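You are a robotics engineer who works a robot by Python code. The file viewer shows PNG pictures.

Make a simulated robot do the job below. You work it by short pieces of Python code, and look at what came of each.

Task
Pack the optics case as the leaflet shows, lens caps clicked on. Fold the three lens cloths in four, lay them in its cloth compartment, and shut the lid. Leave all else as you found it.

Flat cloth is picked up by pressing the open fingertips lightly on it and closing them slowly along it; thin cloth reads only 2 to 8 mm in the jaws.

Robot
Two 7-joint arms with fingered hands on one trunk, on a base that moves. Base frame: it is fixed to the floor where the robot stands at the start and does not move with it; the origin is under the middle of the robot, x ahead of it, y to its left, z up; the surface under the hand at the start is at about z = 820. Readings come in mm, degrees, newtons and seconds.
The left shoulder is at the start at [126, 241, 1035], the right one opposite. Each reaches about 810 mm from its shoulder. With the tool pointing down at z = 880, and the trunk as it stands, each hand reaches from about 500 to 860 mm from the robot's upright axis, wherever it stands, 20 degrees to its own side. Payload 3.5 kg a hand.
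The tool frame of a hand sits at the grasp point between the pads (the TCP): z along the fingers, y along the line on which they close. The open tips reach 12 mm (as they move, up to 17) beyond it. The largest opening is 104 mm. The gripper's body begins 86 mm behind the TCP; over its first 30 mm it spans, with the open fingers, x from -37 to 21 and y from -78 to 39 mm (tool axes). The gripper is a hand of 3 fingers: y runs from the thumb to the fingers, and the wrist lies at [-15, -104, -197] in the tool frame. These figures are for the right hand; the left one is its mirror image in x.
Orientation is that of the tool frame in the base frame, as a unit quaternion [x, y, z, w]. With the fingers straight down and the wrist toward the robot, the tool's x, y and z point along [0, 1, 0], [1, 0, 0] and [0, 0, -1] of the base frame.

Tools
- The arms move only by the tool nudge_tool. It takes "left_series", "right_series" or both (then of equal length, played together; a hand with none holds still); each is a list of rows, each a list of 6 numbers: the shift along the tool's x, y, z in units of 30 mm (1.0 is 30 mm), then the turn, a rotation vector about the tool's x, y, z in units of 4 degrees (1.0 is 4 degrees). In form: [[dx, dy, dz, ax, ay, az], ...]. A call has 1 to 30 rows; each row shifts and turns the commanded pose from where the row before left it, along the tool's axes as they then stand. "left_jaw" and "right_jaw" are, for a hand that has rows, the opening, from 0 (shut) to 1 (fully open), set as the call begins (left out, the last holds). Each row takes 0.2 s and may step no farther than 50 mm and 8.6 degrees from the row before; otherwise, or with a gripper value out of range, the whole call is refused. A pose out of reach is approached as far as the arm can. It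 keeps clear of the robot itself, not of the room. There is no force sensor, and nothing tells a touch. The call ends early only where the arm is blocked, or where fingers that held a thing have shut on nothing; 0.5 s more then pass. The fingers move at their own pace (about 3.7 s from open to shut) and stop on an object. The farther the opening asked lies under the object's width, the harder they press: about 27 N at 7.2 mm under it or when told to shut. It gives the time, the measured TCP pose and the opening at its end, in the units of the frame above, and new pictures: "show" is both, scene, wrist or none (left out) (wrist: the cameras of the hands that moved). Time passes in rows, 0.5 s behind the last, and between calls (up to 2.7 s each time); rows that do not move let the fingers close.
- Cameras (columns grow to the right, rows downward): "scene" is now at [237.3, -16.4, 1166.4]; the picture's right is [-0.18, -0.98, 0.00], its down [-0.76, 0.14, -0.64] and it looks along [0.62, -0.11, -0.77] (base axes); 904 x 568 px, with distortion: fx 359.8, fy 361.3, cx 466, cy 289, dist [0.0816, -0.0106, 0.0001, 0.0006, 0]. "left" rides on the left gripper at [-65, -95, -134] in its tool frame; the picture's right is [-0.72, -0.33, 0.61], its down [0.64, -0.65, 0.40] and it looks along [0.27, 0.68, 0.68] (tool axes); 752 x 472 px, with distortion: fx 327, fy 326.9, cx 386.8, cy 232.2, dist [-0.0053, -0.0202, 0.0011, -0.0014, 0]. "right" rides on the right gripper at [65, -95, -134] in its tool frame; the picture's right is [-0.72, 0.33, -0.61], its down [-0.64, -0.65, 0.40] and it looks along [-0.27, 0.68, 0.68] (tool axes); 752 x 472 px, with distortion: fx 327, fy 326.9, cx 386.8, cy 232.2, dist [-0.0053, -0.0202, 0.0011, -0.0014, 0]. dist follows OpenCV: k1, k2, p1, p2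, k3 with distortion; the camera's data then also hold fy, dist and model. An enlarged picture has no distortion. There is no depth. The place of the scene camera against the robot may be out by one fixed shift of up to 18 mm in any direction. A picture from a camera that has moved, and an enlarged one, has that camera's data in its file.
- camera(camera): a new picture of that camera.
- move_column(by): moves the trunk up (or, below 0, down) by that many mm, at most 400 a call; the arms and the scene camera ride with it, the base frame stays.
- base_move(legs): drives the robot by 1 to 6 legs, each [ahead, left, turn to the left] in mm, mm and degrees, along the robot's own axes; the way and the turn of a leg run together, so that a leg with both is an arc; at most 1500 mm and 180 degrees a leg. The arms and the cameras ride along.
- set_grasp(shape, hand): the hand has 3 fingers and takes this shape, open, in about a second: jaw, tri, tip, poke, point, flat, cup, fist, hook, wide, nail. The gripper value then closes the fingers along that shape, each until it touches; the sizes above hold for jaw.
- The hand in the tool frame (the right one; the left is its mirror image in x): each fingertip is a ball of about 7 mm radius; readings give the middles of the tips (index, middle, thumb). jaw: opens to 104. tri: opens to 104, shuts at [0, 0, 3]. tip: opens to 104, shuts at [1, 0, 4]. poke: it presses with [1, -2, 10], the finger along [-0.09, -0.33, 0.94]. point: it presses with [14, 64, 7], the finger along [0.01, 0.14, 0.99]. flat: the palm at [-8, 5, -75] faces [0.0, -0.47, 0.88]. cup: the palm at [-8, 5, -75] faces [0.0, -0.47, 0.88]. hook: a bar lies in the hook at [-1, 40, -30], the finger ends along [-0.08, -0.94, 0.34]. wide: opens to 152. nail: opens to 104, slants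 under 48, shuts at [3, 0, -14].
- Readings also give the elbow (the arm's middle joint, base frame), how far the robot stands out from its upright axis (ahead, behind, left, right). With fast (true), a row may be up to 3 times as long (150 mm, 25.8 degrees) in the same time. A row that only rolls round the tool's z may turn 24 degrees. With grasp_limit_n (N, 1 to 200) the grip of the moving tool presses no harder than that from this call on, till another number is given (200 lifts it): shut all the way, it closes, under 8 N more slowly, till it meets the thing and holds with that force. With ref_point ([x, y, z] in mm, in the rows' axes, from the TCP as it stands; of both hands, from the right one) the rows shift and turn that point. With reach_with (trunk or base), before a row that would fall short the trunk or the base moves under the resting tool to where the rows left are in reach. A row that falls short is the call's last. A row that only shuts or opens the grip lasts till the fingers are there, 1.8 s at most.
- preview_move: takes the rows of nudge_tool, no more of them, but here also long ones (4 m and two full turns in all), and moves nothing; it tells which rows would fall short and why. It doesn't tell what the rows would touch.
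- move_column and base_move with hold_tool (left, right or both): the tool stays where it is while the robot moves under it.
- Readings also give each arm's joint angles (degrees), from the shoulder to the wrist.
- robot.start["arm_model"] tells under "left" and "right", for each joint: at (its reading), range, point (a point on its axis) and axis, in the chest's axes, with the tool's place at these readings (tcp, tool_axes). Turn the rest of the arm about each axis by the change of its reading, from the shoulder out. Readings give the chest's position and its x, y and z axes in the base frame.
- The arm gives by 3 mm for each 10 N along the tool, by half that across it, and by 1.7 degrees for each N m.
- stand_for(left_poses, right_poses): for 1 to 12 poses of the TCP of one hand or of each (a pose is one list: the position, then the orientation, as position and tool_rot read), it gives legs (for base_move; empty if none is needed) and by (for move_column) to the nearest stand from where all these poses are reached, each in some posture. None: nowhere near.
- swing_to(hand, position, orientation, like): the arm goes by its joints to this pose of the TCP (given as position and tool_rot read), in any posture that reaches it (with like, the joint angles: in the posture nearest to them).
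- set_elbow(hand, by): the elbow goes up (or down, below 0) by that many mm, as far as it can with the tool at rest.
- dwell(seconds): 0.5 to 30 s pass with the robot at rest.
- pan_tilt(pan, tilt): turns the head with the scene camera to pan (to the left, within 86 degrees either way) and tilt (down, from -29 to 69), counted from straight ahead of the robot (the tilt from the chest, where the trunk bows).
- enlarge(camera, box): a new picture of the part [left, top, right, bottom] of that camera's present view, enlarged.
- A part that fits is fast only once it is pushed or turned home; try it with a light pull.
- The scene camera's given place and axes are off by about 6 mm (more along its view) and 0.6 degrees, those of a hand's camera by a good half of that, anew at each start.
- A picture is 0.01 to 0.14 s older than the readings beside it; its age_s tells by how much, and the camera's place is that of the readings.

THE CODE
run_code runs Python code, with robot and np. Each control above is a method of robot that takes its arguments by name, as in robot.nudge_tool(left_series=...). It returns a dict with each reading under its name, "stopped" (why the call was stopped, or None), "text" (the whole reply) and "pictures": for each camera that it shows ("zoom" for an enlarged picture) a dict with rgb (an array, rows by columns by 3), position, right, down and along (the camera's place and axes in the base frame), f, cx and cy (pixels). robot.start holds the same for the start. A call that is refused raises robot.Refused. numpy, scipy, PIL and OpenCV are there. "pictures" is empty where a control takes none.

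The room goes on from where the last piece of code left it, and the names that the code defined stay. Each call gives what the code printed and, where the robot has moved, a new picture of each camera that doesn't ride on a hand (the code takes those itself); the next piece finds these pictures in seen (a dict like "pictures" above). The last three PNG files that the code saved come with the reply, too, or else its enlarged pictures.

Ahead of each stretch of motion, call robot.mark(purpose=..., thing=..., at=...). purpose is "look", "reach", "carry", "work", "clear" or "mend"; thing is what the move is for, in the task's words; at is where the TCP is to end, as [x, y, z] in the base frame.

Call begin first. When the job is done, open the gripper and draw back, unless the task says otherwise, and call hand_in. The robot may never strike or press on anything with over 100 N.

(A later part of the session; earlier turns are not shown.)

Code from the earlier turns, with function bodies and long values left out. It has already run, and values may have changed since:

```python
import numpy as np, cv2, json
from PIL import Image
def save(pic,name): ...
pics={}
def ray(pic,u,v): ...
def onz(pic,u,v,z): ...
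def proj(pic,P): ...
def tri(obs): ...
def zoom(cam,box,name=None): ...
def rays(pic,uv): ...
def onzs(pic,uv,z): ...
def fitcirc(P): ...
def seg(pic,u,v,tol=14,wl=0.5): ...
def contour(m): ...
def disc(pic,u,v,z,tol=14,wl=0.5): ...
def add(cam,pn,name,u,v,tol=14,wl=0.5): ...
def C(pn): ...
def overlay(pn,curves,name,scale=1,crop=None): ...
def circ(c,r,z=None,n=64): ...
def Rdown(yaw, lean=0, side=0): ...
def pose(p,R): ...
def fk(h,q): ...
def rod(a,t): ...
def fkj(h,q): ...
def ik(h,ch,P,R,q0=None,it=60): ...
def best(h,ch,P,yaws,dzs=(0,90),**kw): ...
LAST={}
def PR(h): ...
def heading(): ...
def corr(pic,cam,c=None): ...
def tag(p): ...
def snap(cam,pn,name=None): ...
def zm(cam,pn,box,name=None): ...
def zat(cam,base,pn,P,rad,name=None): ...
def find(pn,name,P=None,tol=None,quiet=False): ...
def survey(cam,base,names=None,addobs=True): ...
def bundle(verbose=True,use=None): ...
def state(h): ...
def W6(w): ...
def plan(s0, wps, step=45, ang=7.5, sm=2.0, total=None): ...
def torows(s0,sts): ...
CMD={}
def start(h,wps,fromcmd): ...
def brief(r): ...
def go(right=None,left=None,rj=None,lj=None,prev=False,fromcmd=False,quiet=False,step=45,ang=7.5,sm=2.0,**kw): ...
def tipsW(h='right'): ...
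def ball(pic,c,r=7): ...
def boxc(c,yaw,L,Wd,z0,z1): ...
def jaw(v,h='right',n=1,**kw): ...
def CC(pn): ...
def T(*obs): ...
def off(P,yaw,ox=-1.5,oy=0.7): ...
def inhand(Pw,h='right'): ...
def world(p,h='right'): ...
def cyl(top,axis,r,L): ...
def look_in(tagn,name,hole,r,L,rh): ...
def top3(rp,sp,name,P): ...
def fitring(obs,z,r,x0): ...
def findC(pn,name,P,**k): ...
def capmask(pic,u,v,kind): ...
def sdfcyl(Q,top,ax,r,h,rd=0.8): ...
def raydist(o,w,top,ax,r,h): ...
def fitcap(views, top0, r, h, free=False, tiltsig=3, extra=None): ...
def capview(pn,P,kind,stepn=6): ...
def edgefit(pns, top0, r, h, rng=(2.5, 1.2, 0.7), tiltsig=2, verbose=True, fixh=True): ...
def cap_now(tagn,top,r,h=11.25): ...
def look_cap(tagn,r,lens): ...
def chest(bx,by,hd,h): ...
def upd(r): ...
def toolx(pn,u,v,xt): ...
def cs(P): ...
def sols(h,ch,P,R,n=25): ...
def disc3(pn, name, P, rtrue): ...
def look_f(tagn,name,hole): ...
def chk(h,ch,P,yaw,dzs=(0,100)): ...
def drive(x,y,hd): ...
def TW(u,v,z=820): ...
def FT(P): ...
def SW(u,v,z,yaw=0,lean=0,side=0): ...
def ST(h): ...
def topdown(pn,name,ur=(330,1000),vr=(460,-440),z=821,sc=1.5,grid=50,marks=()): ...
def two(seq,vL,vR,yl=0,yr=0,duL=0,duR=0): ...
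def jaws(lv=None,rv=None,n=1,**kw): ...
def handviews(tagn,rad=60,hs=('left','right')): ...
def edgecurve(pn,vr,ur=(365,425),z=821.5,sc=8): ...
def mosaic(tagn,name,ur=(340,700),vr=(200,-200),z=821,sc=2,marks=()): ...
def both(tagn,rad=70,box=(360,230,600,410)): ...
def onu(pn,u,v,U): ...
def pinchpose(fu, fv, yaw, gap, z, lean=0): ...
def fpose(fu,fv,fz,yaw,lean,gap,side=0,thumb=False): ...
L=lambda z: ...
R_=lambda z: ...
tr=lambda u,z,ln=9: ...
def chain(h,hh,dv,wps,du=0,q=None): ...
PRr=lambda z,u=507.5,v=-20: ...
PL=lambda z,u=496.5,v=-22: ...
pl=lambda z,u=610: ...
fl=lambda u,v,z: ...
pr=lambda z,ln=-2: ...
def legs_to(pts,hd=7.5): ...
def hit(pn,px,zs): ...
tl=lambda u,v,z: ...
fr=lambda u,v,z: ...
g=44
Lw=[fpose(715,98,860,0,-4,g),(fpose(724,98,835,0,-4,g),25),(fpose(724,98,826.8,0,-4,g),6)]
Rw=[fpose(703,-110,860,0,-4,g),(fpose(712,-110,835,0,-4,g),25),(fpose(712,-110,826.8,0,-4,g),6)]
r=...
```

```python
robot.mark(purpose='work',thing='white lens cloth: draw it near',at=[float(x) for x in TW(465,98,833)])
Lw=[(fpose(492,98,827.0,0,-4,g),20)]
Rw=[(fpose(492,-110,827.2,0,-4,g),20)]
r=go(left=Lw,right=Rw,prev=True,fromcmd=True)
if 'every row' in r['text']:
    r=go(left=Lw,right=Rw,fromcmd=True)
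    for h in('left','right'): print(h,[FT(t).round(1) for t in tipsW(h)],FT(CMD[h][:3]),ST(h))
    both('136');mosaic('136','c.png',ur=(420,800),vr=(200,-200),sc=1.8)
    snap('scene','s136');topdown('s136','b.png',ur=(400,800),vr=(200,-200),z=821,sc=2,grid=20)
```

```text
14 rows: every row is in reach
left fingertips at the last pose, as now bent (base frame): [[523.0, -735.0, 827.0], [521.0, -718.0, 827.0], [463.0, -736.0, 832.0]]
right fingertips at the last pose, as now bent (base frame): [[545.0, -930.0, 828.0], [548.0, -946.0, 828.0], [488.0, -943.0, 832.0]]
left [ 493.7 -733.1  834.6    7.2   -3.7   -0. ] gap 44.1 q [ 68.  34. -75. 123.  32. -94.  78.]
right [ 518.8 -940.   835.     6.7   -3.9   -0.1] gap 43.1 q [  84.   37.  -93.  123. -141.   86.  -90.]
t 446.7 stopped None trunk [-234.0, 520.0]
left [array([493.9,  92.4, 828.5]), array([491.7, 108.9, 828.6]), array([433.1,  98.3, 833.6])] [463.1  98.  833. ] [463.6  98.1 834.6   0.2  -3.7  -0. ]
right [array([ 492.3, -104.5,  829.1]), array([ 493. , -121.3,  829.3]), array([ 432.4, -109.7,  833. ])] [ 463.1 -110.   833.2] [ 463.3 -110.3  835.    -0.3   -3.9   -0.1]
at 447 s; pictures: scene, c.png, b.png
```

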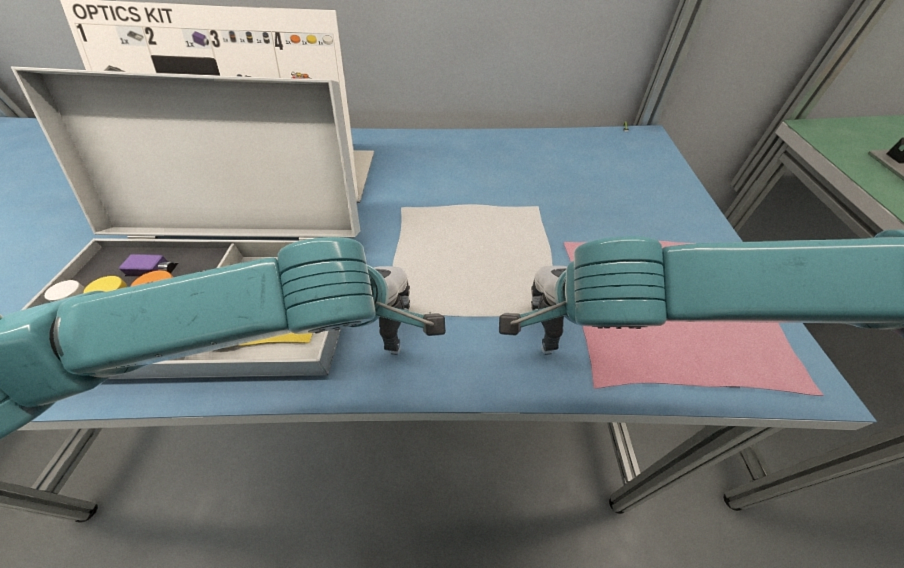

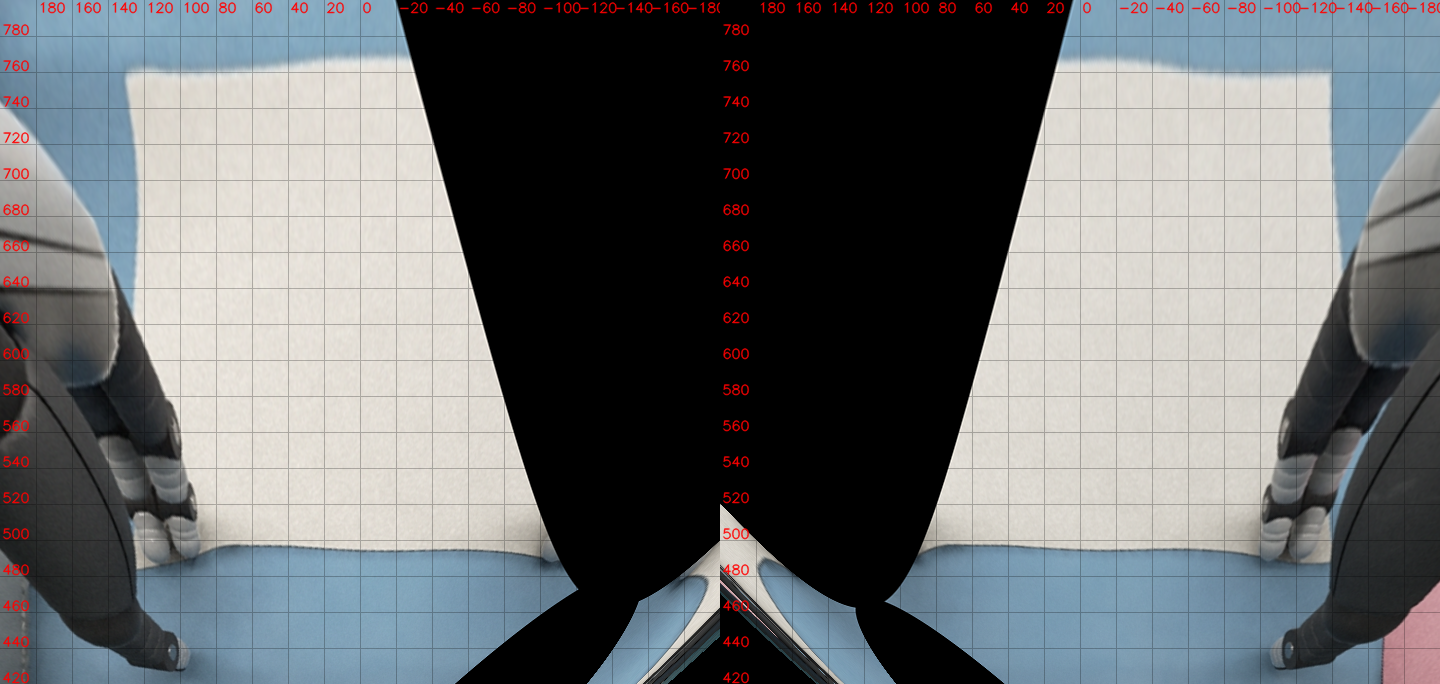

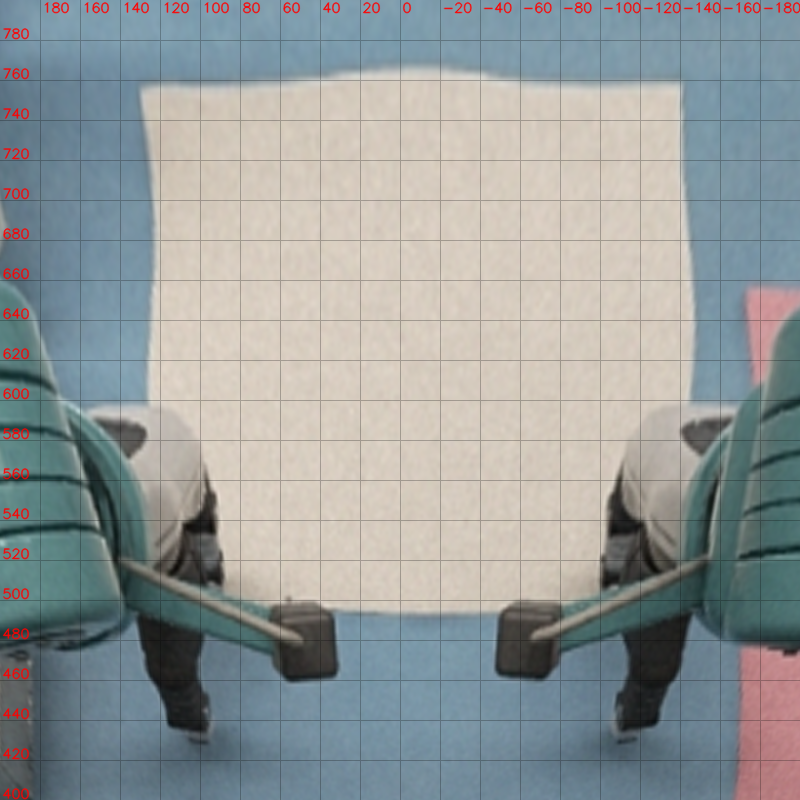

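```python
names=[k for k in pics if k[0]=='s' and '_' not in k and k[1:].isdigit() and int(k[1:])>=95]
print(names)
ims=[]
for k in names:
    im=np.asarray(pics[k]['rgb']).astype(np.uint8)
    im=cv2.resize(im,(452,284));cv2.putText(im,k,(5,20),0,.7,(255,0,0),2);ims.append(im)
while len(ims)%4: ims.append(np.zeros_like(ims[0]))
rows=[np.concatenate(ims[i:i+4],1) for i in range(0,len(ims),4)]
Image.fromarray(np.concatenate(rows[:4],0)).save('a.png')
if len(rows)>4: Image.fromarray(np.concatenate(rows[4:8],0)).save('b.png')
print([k for k in pics if k[0]=='l' and '_' not in k and k[1:].isdigit() and int(k[1:])>=95])
```

```text
['s96', 's98', 's99', 's100', 's102', 's103', 's105', 's106', 's107', 's109', 's110', 's112', 's113', 's115', 's116', 's117', 's118', 's119', 's120', 's121', 's122', 's123', 's126', 's127', 's128', 's129', 's132', 's133', 's134', 's136']
['l95', 'l96', 'l97', 'l99', 'l101', 'l104', 'l105', 'l106', 'l107', 'l108', 'l109', 'l110', 'l111', 'l112', 'l113', 'l114', 'l116', 'l117', 'l118', 'l119', 'l120', 'l122', 'l123', 'l124', 'l125', 'l126', 'l127', 'l128', 'l129', 'l130', 'l131', 'l132', 'l134', 'l135', 'l136']
at 447 s; pictures: a.png, b.png
```

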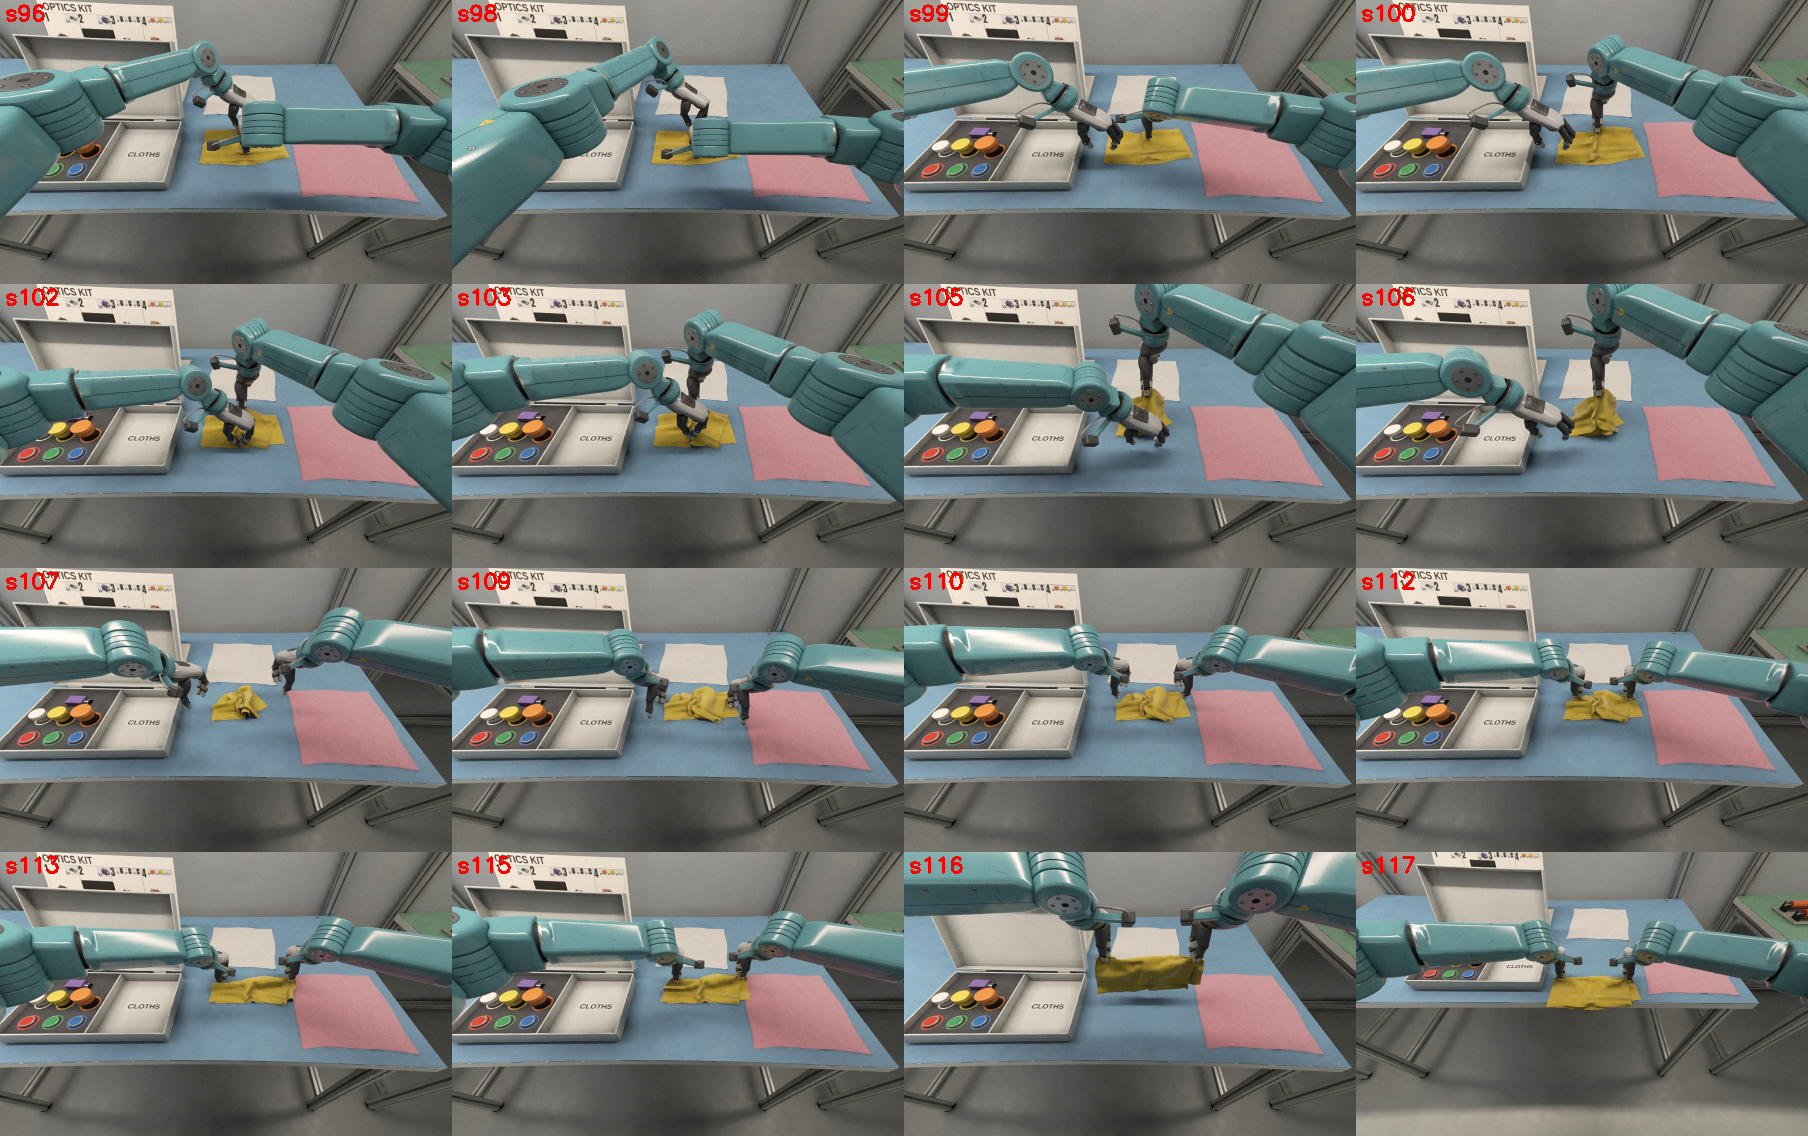

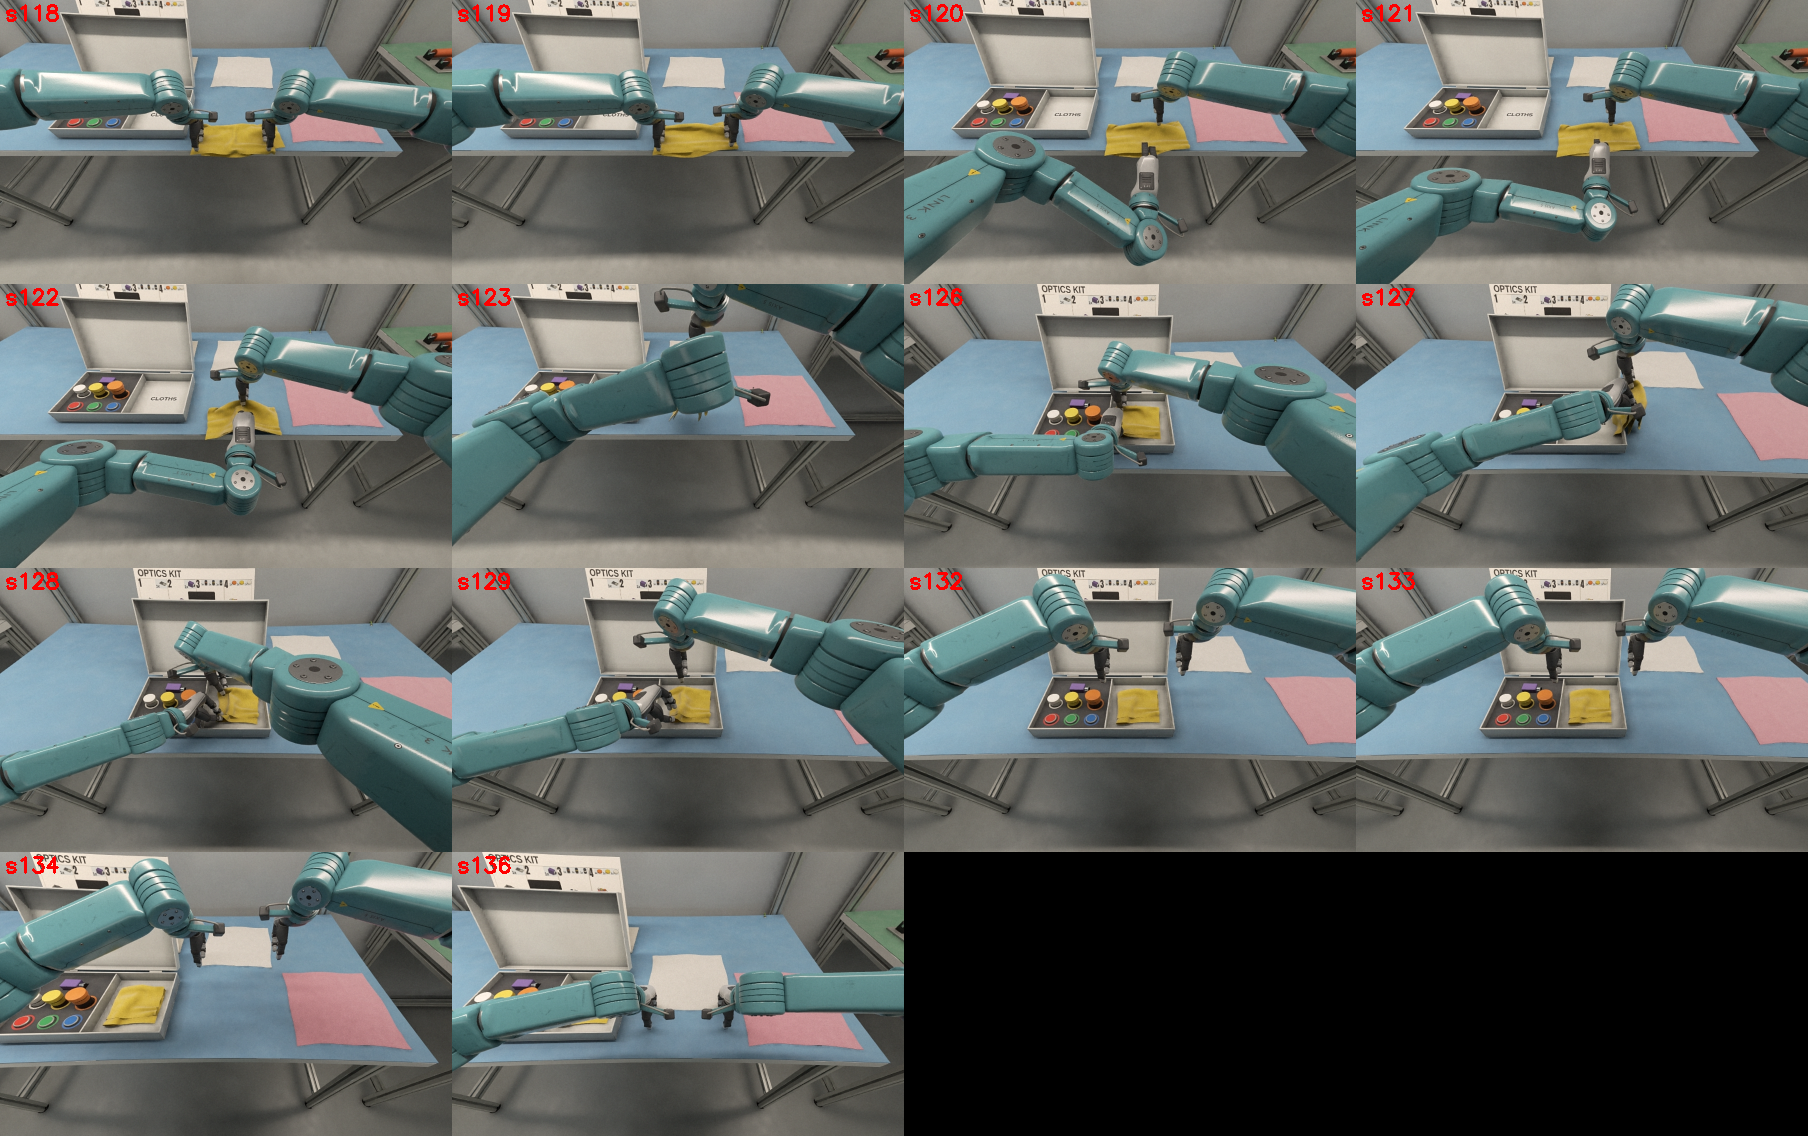

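```python
robot.mark(purpose='reach',thing='white lens cloth: midline',at=[float(x) for x in TW(615,104,831)])
Lw=[(SW(466,98,852,0,-3),15),SW(600,104,856,0,0.8),(SW(615,104,840,0,0.8),20),(SW(615,104,831.0,0,0.8),6)]
Rw=[(SW(466,-110,852,0,-3),15),SW(600,-125,856,0,0.4),(SW(615,-125,840,0,0.4),20),(SW(615,-125,831.1,0,0.4),6)]
r=go(left=Lw,right=Rw,prev=True,fromcmd=True)
if 'every row' in r['text']:
    r=go(left=Lw,right=Rw,fromcmd=True)
    for h in('left','right'): print(h,[FT(t).round(1) for t in tipsW(h)],FT(CMD[h][:3]),ST(h))
    Image.fromarray(both('137')).save('a.png')
    snap('scene','s137');topdown('s137','b.png',ur=(400,800),vr=(200,-200),z=821,sc=2,grid=20)
```

```text
9 rows: every row is in reach
left fingertips at the last pose, as now bent (base frame): [[675.0, -710.0, 828.0], [669.0, -694.0, 828.0], [613.0, -712.0, 828.0]]
right fingertips at the last pose, as now bent (base frame): [[699.0, -926.0, 828.0], [702.0, -943.0, 828.0], [641.0, -939.0, 828.0]]
left [ 643.  -709.1  832.9    7.     0.7    0. ] gap 42.9 q [ 74.  26. -73.  89.  34. -75.  62.]
right [ 671.4 -936.2  833.     6.8    0.3   -0.2] gap 44.3 q [  87.   30.  -90.   90. -137.   67. -109.]
t 449.0 stopped None trunk [-234.0, 520.0]
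left [array([643.7,  98.5, 829.8]), array([643.5, 114.7, 829.7]), array([584.4, 104.1, 829.6])] [615. 104. 831.] [614.7 103.8 832.9  -0.    0.7   0. ]
right [array([ 644.6, -119.3,  829.2]), array([ 644.6, -135.6,  829.5]), array([ 585.7, -125.5,  829.8])] [ 615.  -125.   831.1] [ 615.2 -125.1  833.    -0.2    0.3   -0.2]
at 449 s; pictures: scene, a.png, b.png
```

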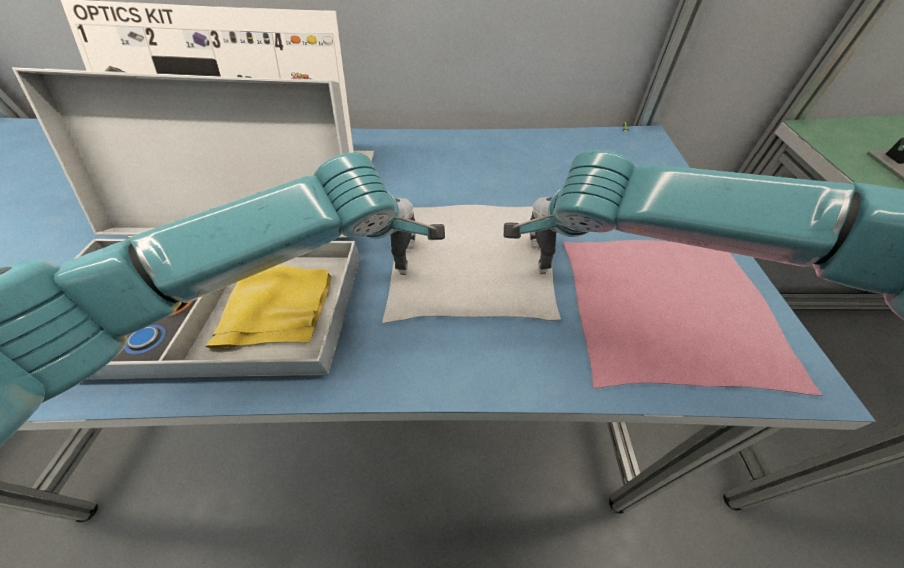

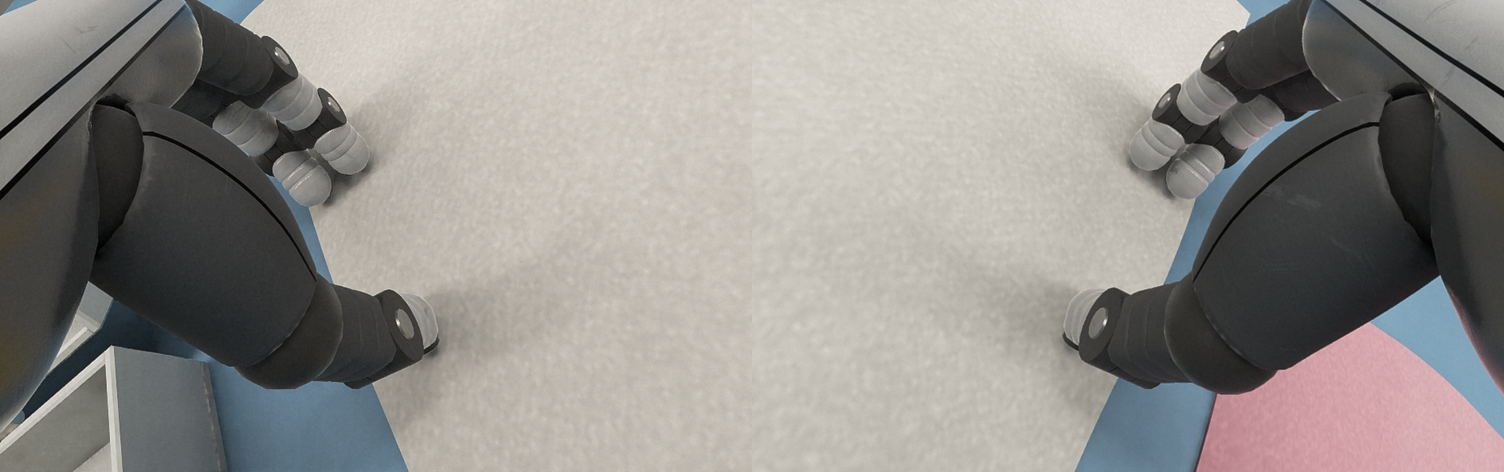

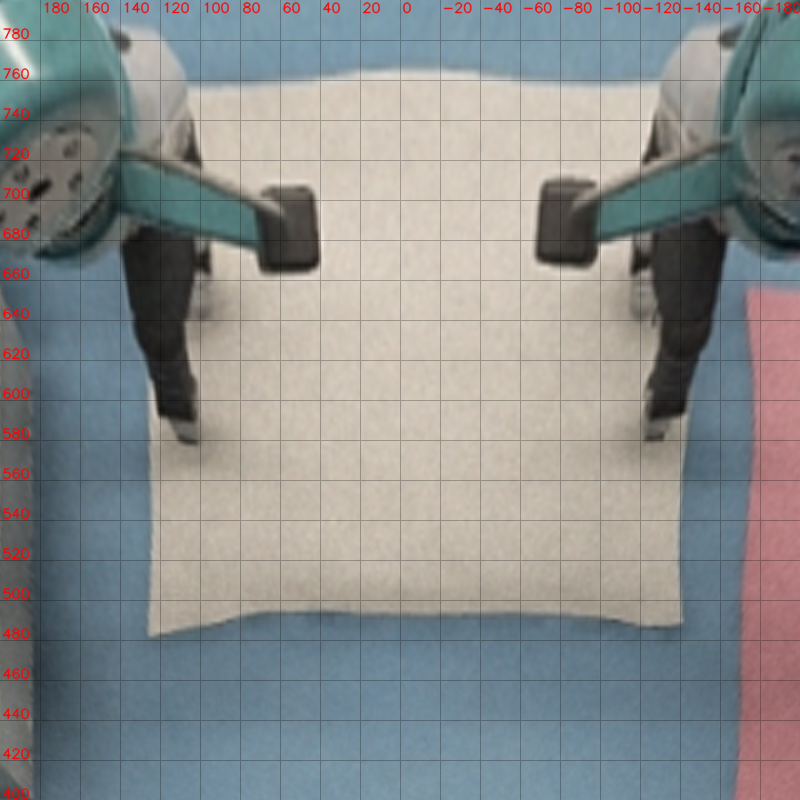

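```python
r=jaws(0,0,grasp_limit_n=15)
Image.fromarray(both('138')).save('a.png')
snap('scene','s138');topdown('s138','b.png',ur=(400,800),vr=(200,-200),z=821,sc=2,grid=20)
mosaic('138','c.png',ur=(460,800),vr=(200,-200),sc=1.8)
```

```text
left gap 0.0 tips [[-7.9, -3.7, 1.6], [10.0, -5.3, 1.8], [-0.1, -8.5, 0.6]] [614.8 104.1 831.5  -0.    0.8  -0. ]
right gap 0.0 tips [[2.3, 4.0, 3.5], [-10.6, 2.2, 3.0], [-3.1, -9.0, 3.0]] [ 615.6 -124.8  833.3   -0.2    0.4   -0.3]
t 452.8 None
at 453 s; pictures: scene, a.png, b.png, c.png
```

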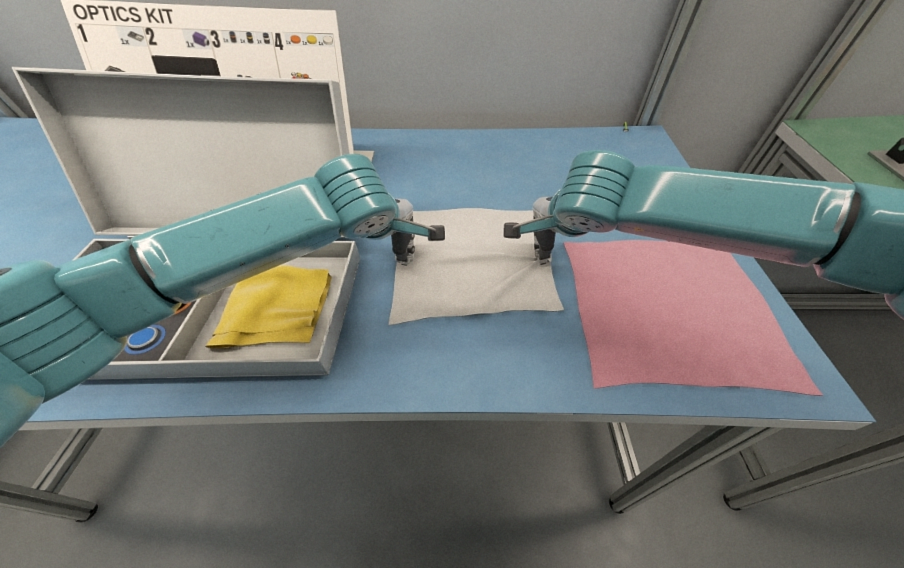

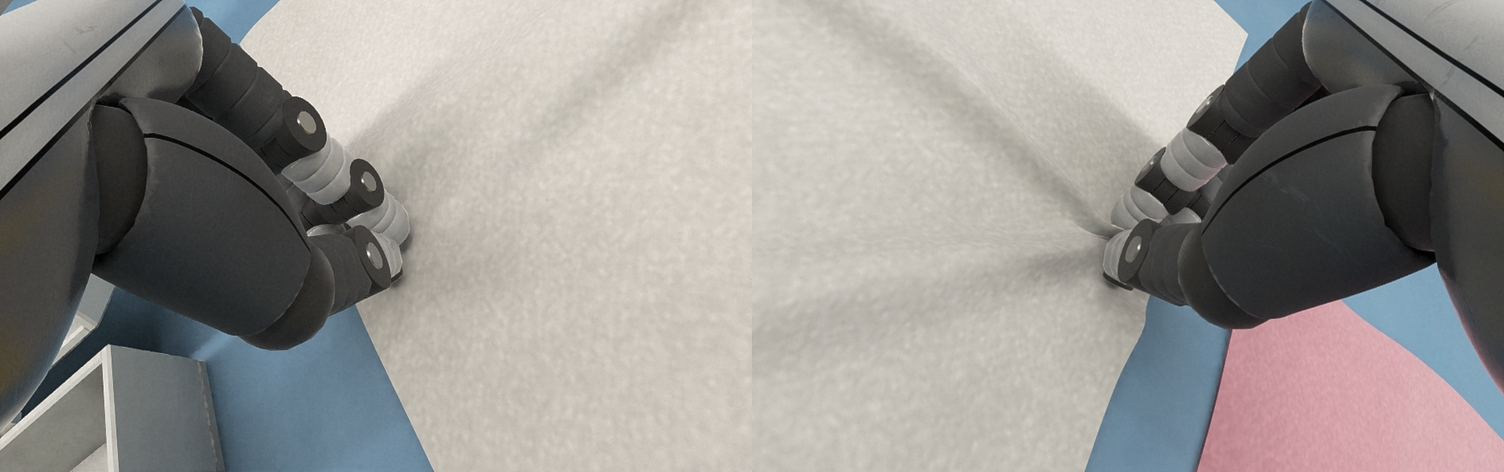

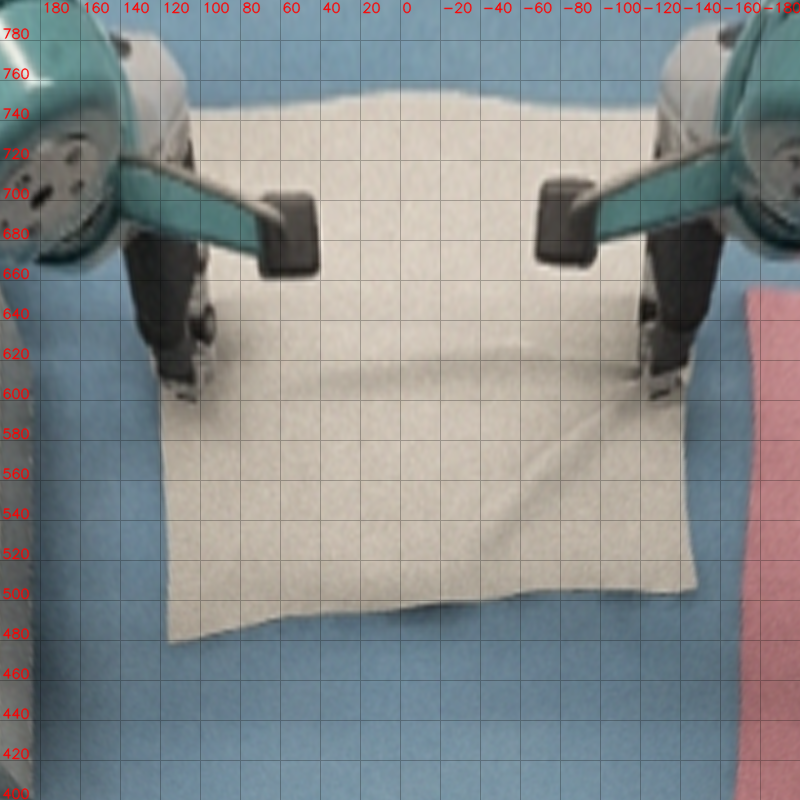

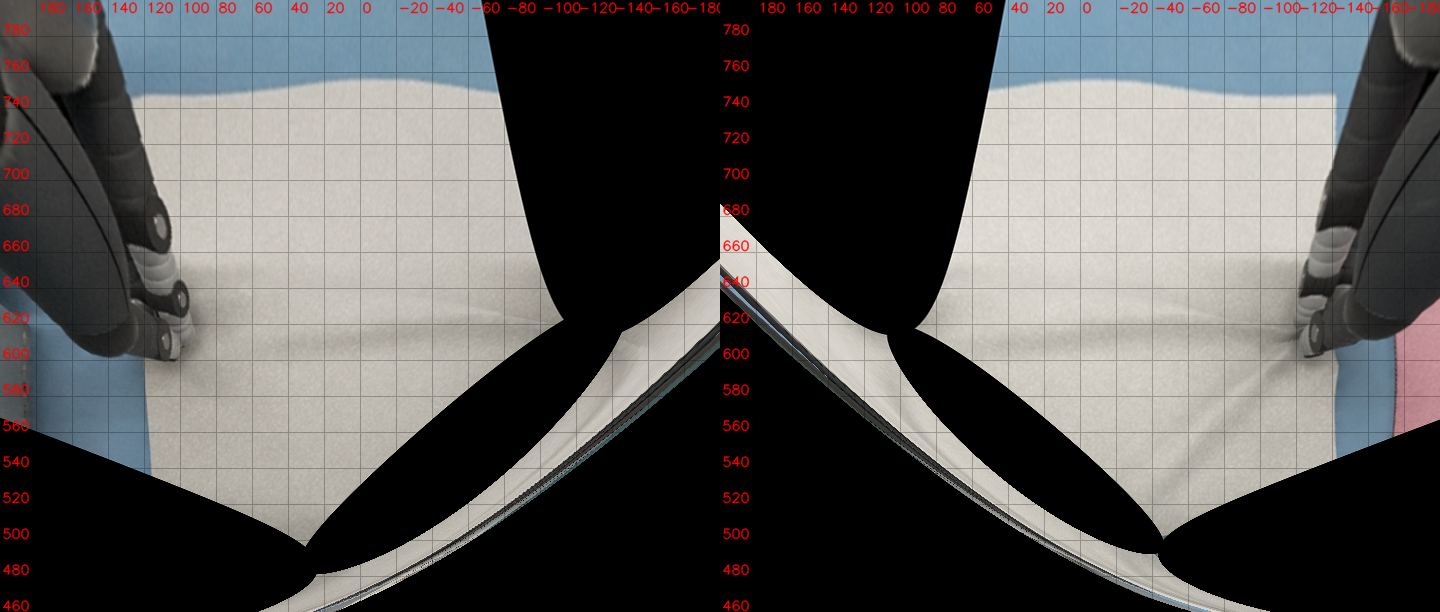

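```python
robot.mark(purpose='mend',thing='white lens cloth: left pinch again',at=[float(x) for x in TW(608,100,831)])
Lw=[(SW(611,102,845,0,0.4),6)]
Rw=[(SW(615,-125,853,0,0.4),6)]
r=go(left=Lw,right=Rw,fromcmd=True,lj=46/104)
print(LAST['right_fingertips'])
Image.fromarray(both('139')).save('a.png')
snap('scene','s139');topdown('s139','b.png',ur=(400,800),vr=(200,-200),z=821,sc=2,grid=20)
mosaic('139','c.png',ur=(460,800),vr=(200,-200),sc=1.8)
```

```text
left [ 639.4 -711.5  845.5    7.     0.3   -0. ] gap 45.8 q [ 75.  26. -72.  90.  35. -77.  62.]
right [ 670.7 -935.5  854.1    6.8    0.3   -0.3] gap 0.0 q [  89.   30.  -90.   91. -135.   70. -110.]
t 455.1 stopped None trunk [-234.0, 520.0]
[[2.3, 4.0, 3.5], [-10.6, 2.2, 3.0], [-3.1, -9.0, 3.0]]
at 455 s; pictures: scene, a.png, b.png, c.png
```

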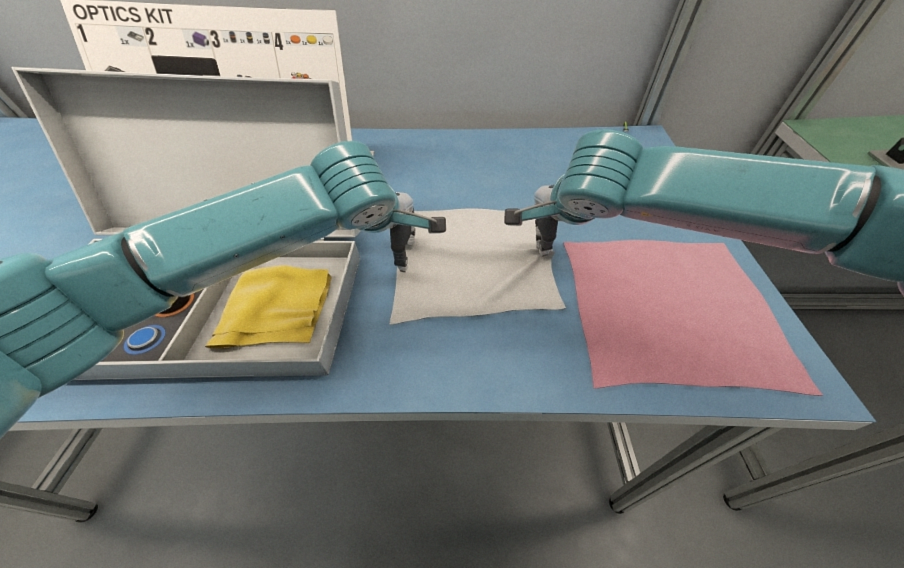

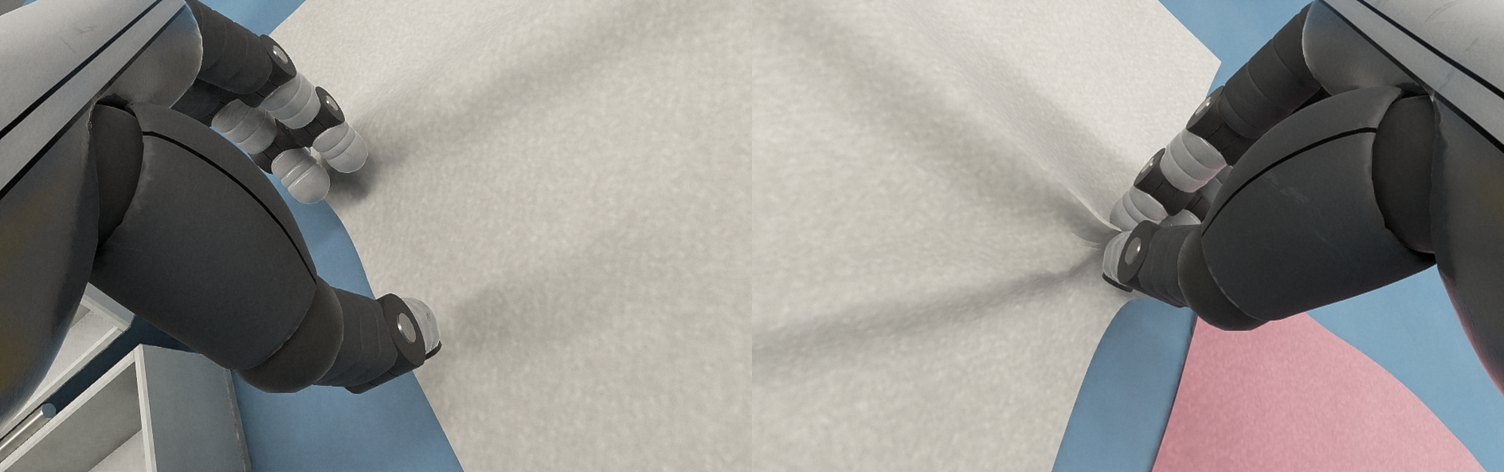

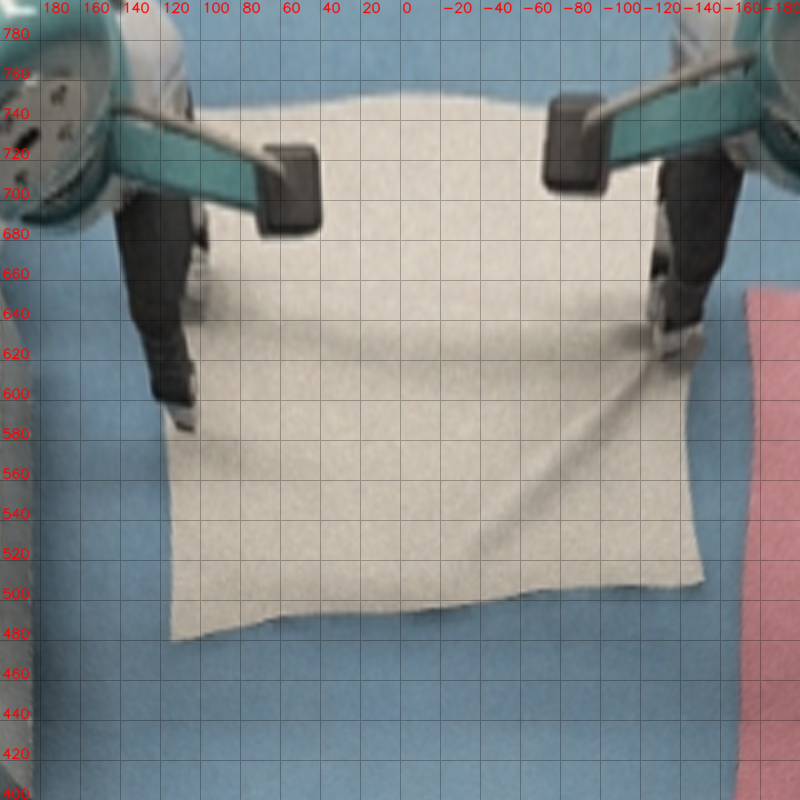

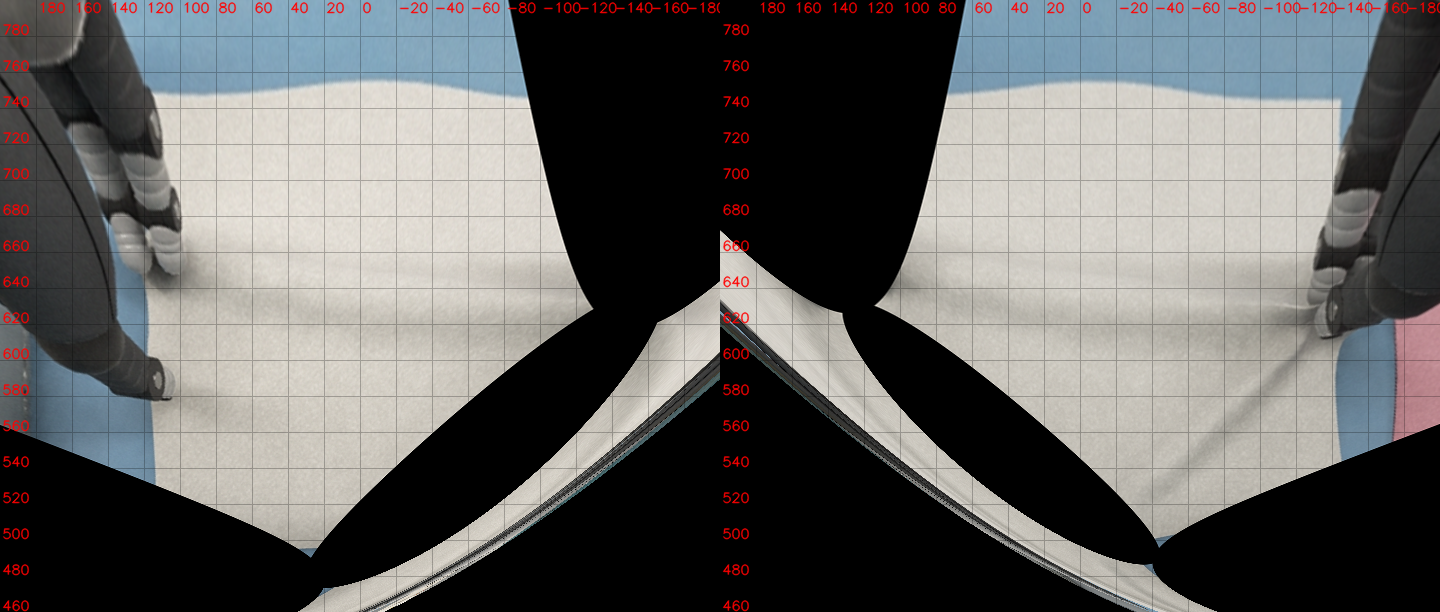

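```python
r=go(left=[(SW(610,96,838,0,0.3),10),(SW(610,96,830.5,0,0.3),5)],fromcmd=True,quiet=True)
print(ST('left'),[FT(t).round(1) for t in tipsW('left')])
snap('left','l140')
r=jaws(0,None,grasp_limit_n=15)
Image.fromarray(both('141')).save('a.png')
snap('scene','s141');topdown('s141','b.png',ur=(400,800),vr=(200,-200),z=821,sc=2,grid=20)
mosaic('141','c.png',ur=(460,800),vr=(200,-200),sc=1.8)
```

```text
[610.1  95.8 832.6  -0.    0.4   0.1] [array([639.7,  89.9, 828.8]), array([640.1, 106.5, 829.6]), array([579.6,  95.6, 829. ])]
left gap 0.0 tips [[-6.3, -2.4, 2.1], [11.2, -3.5, 2.4], [-0.1, -13.9, 1.8]] [609.9  95.8 831.4  -0.    0.3  -0. ]
t 459.2 None
at 460 s; pictures: scene, a.png, b.png, c.png
```

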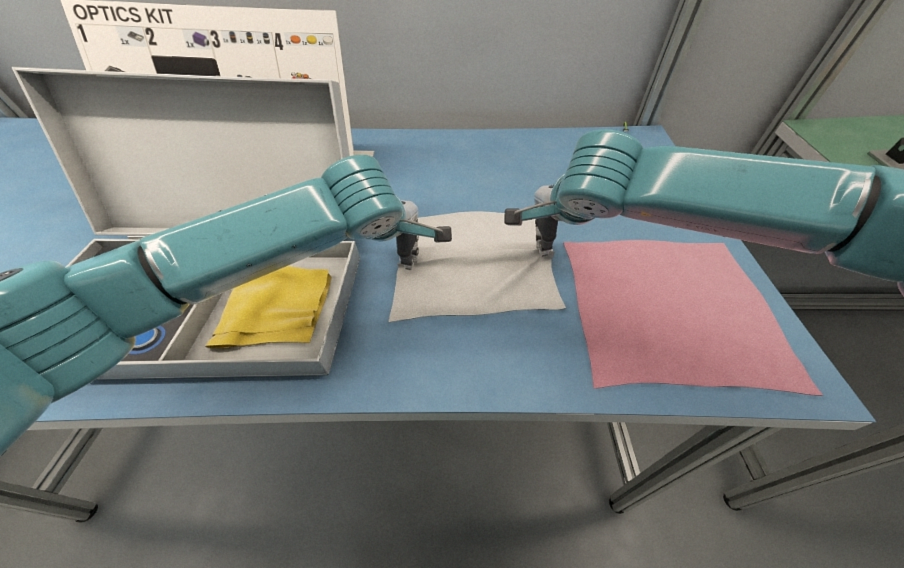

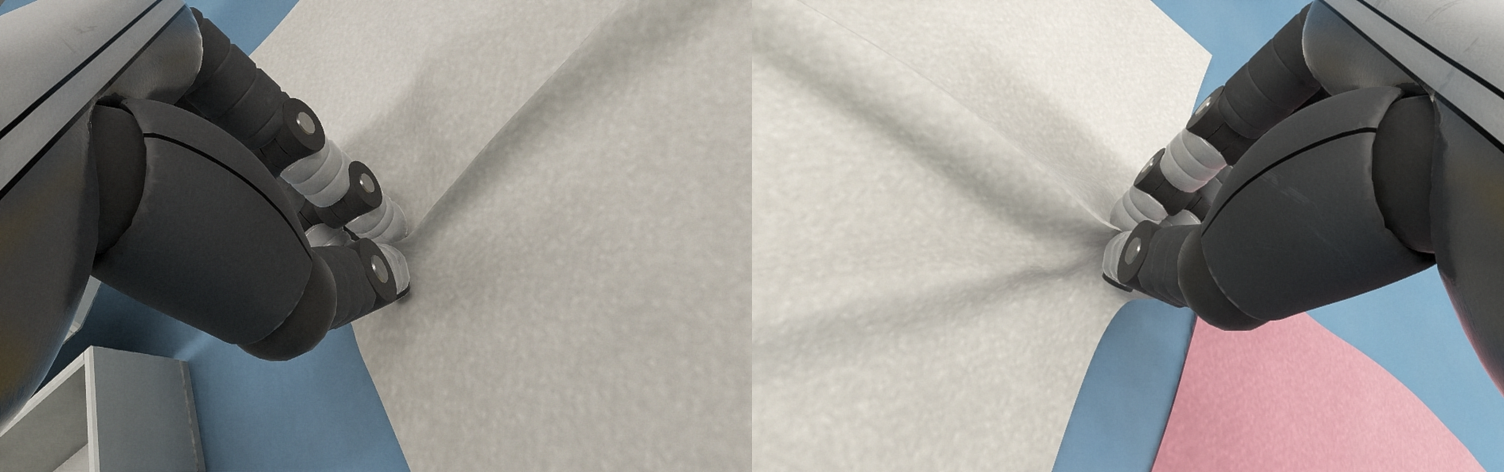

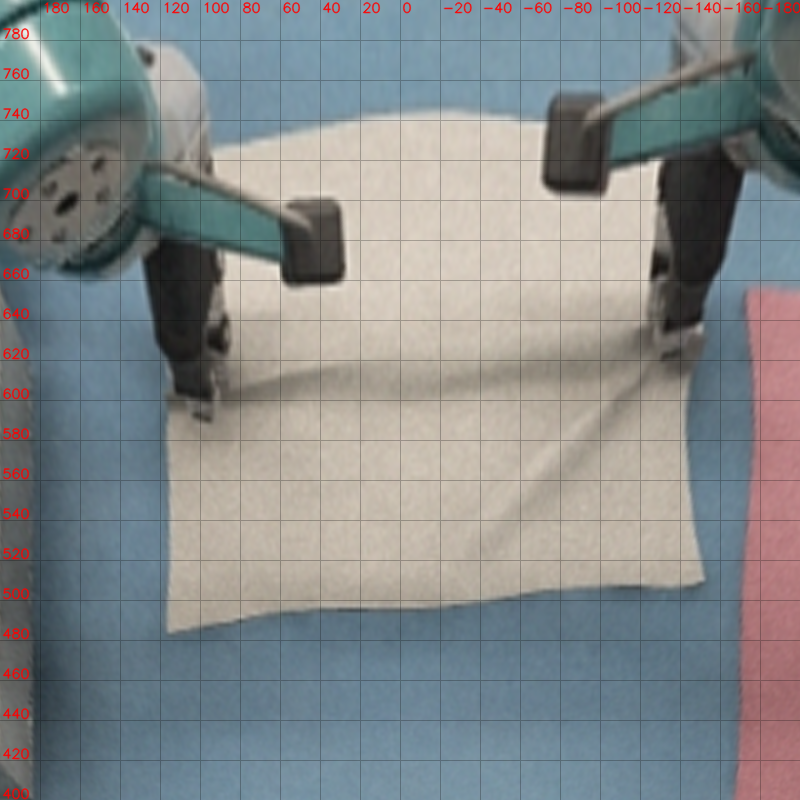

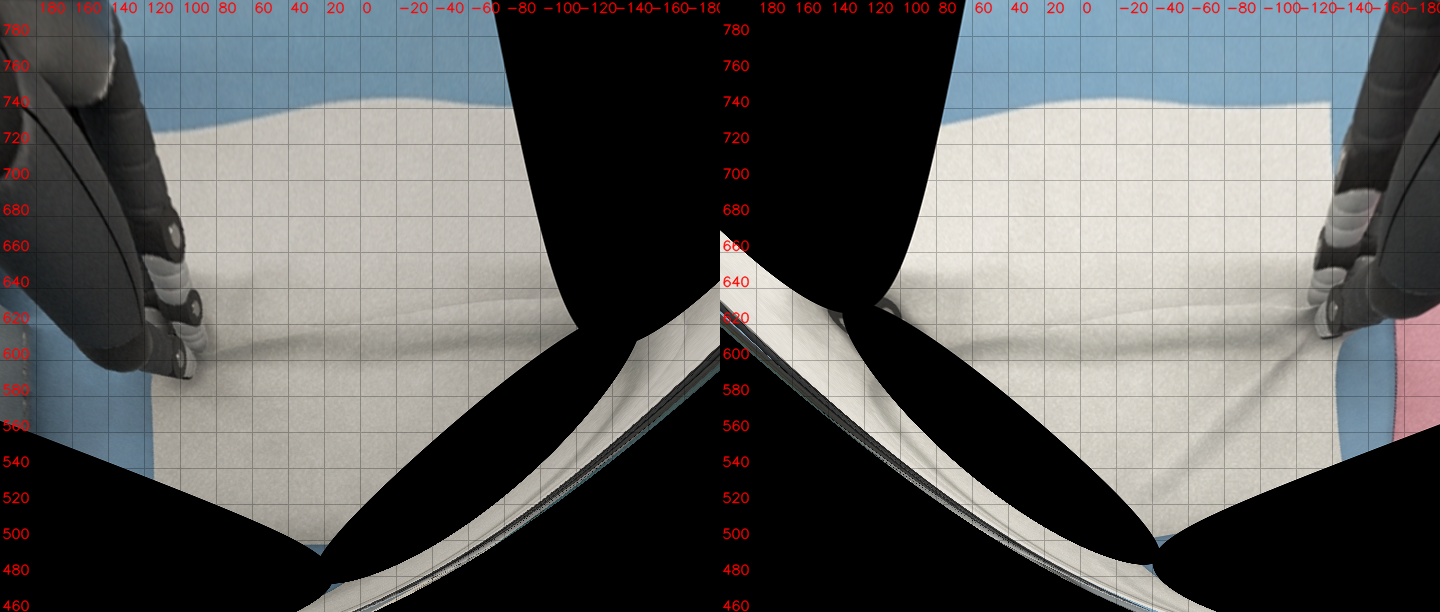

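```python
robot.mark(purpose='work',thing='white lens cloth: first fold',at=[float(x) for x in TW(540,102,985)])
Lw=[(SW(613,97,856,0,0.3),8),(SW(613,100,900,0,0),20),(SW(600,102,955,0,0),25),(SW(540,102,985,0,0),25)]
Rw=[(SW(612,-124,862,0,0.3),3),(SW(608,-123,900,0,0),18),(SW(595,-122,955,0,0),25),(SW(535,-122,985,0,0),25)]
r=go(left=Lw,right=Rw,prev=True,fromcmd=True)
if 'every row' in r['text']:
    r=go(left=Lw,right=Rw,fromcmd=True)
    print(LAST['left_fingertips'],LAST['right_fingertips'])
    snap('left','l142');snap('right','r142');snap('scene','s142')
    Image.fromarray(np.concatenate([np.asarray(pics[k]['rgb']).astype(np.uint8) for k in('l142','r142')],1)).save('a.png')
```

```text
13 rows: every row is in reach
left fingertips at the last pose, as now bent (base frame): [[568.0, -726.0, 983.0], [565.0, -708.0, 982.0], [555.0, -721.0, 983.0]]
right fingertips at the last pose, as now bent (base frame): [[595.0, -940.0, 982.0], [595.0, -953.0, 982.0], [583.0, -946.0, 983.0]]
left [ 568.8 -719.9  985.3    7.    -0.    -0.2] gap 0.0 q [  87.   30.  -64.  111.   48. -100.   67.]
right [ 591.4 -941.8  985.7    6.8   -0.1   -0.2] gap 0.0 q [ 102.   36.  -82.  114. -122.   89. -104.]
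t 462.9 stopped None trunk [-234.0, 520.0]
[[-6.2, -3.6, 2.5], [11.2, -3.5, 2.4], [1.6, -13.3, 1.3]] [[2.3, 4.0, 3.5], [-10.6, 2.2, 3.0], [-2.0, -8.2, 3.0]]
at 463 s; pictures: scene, a.png
```

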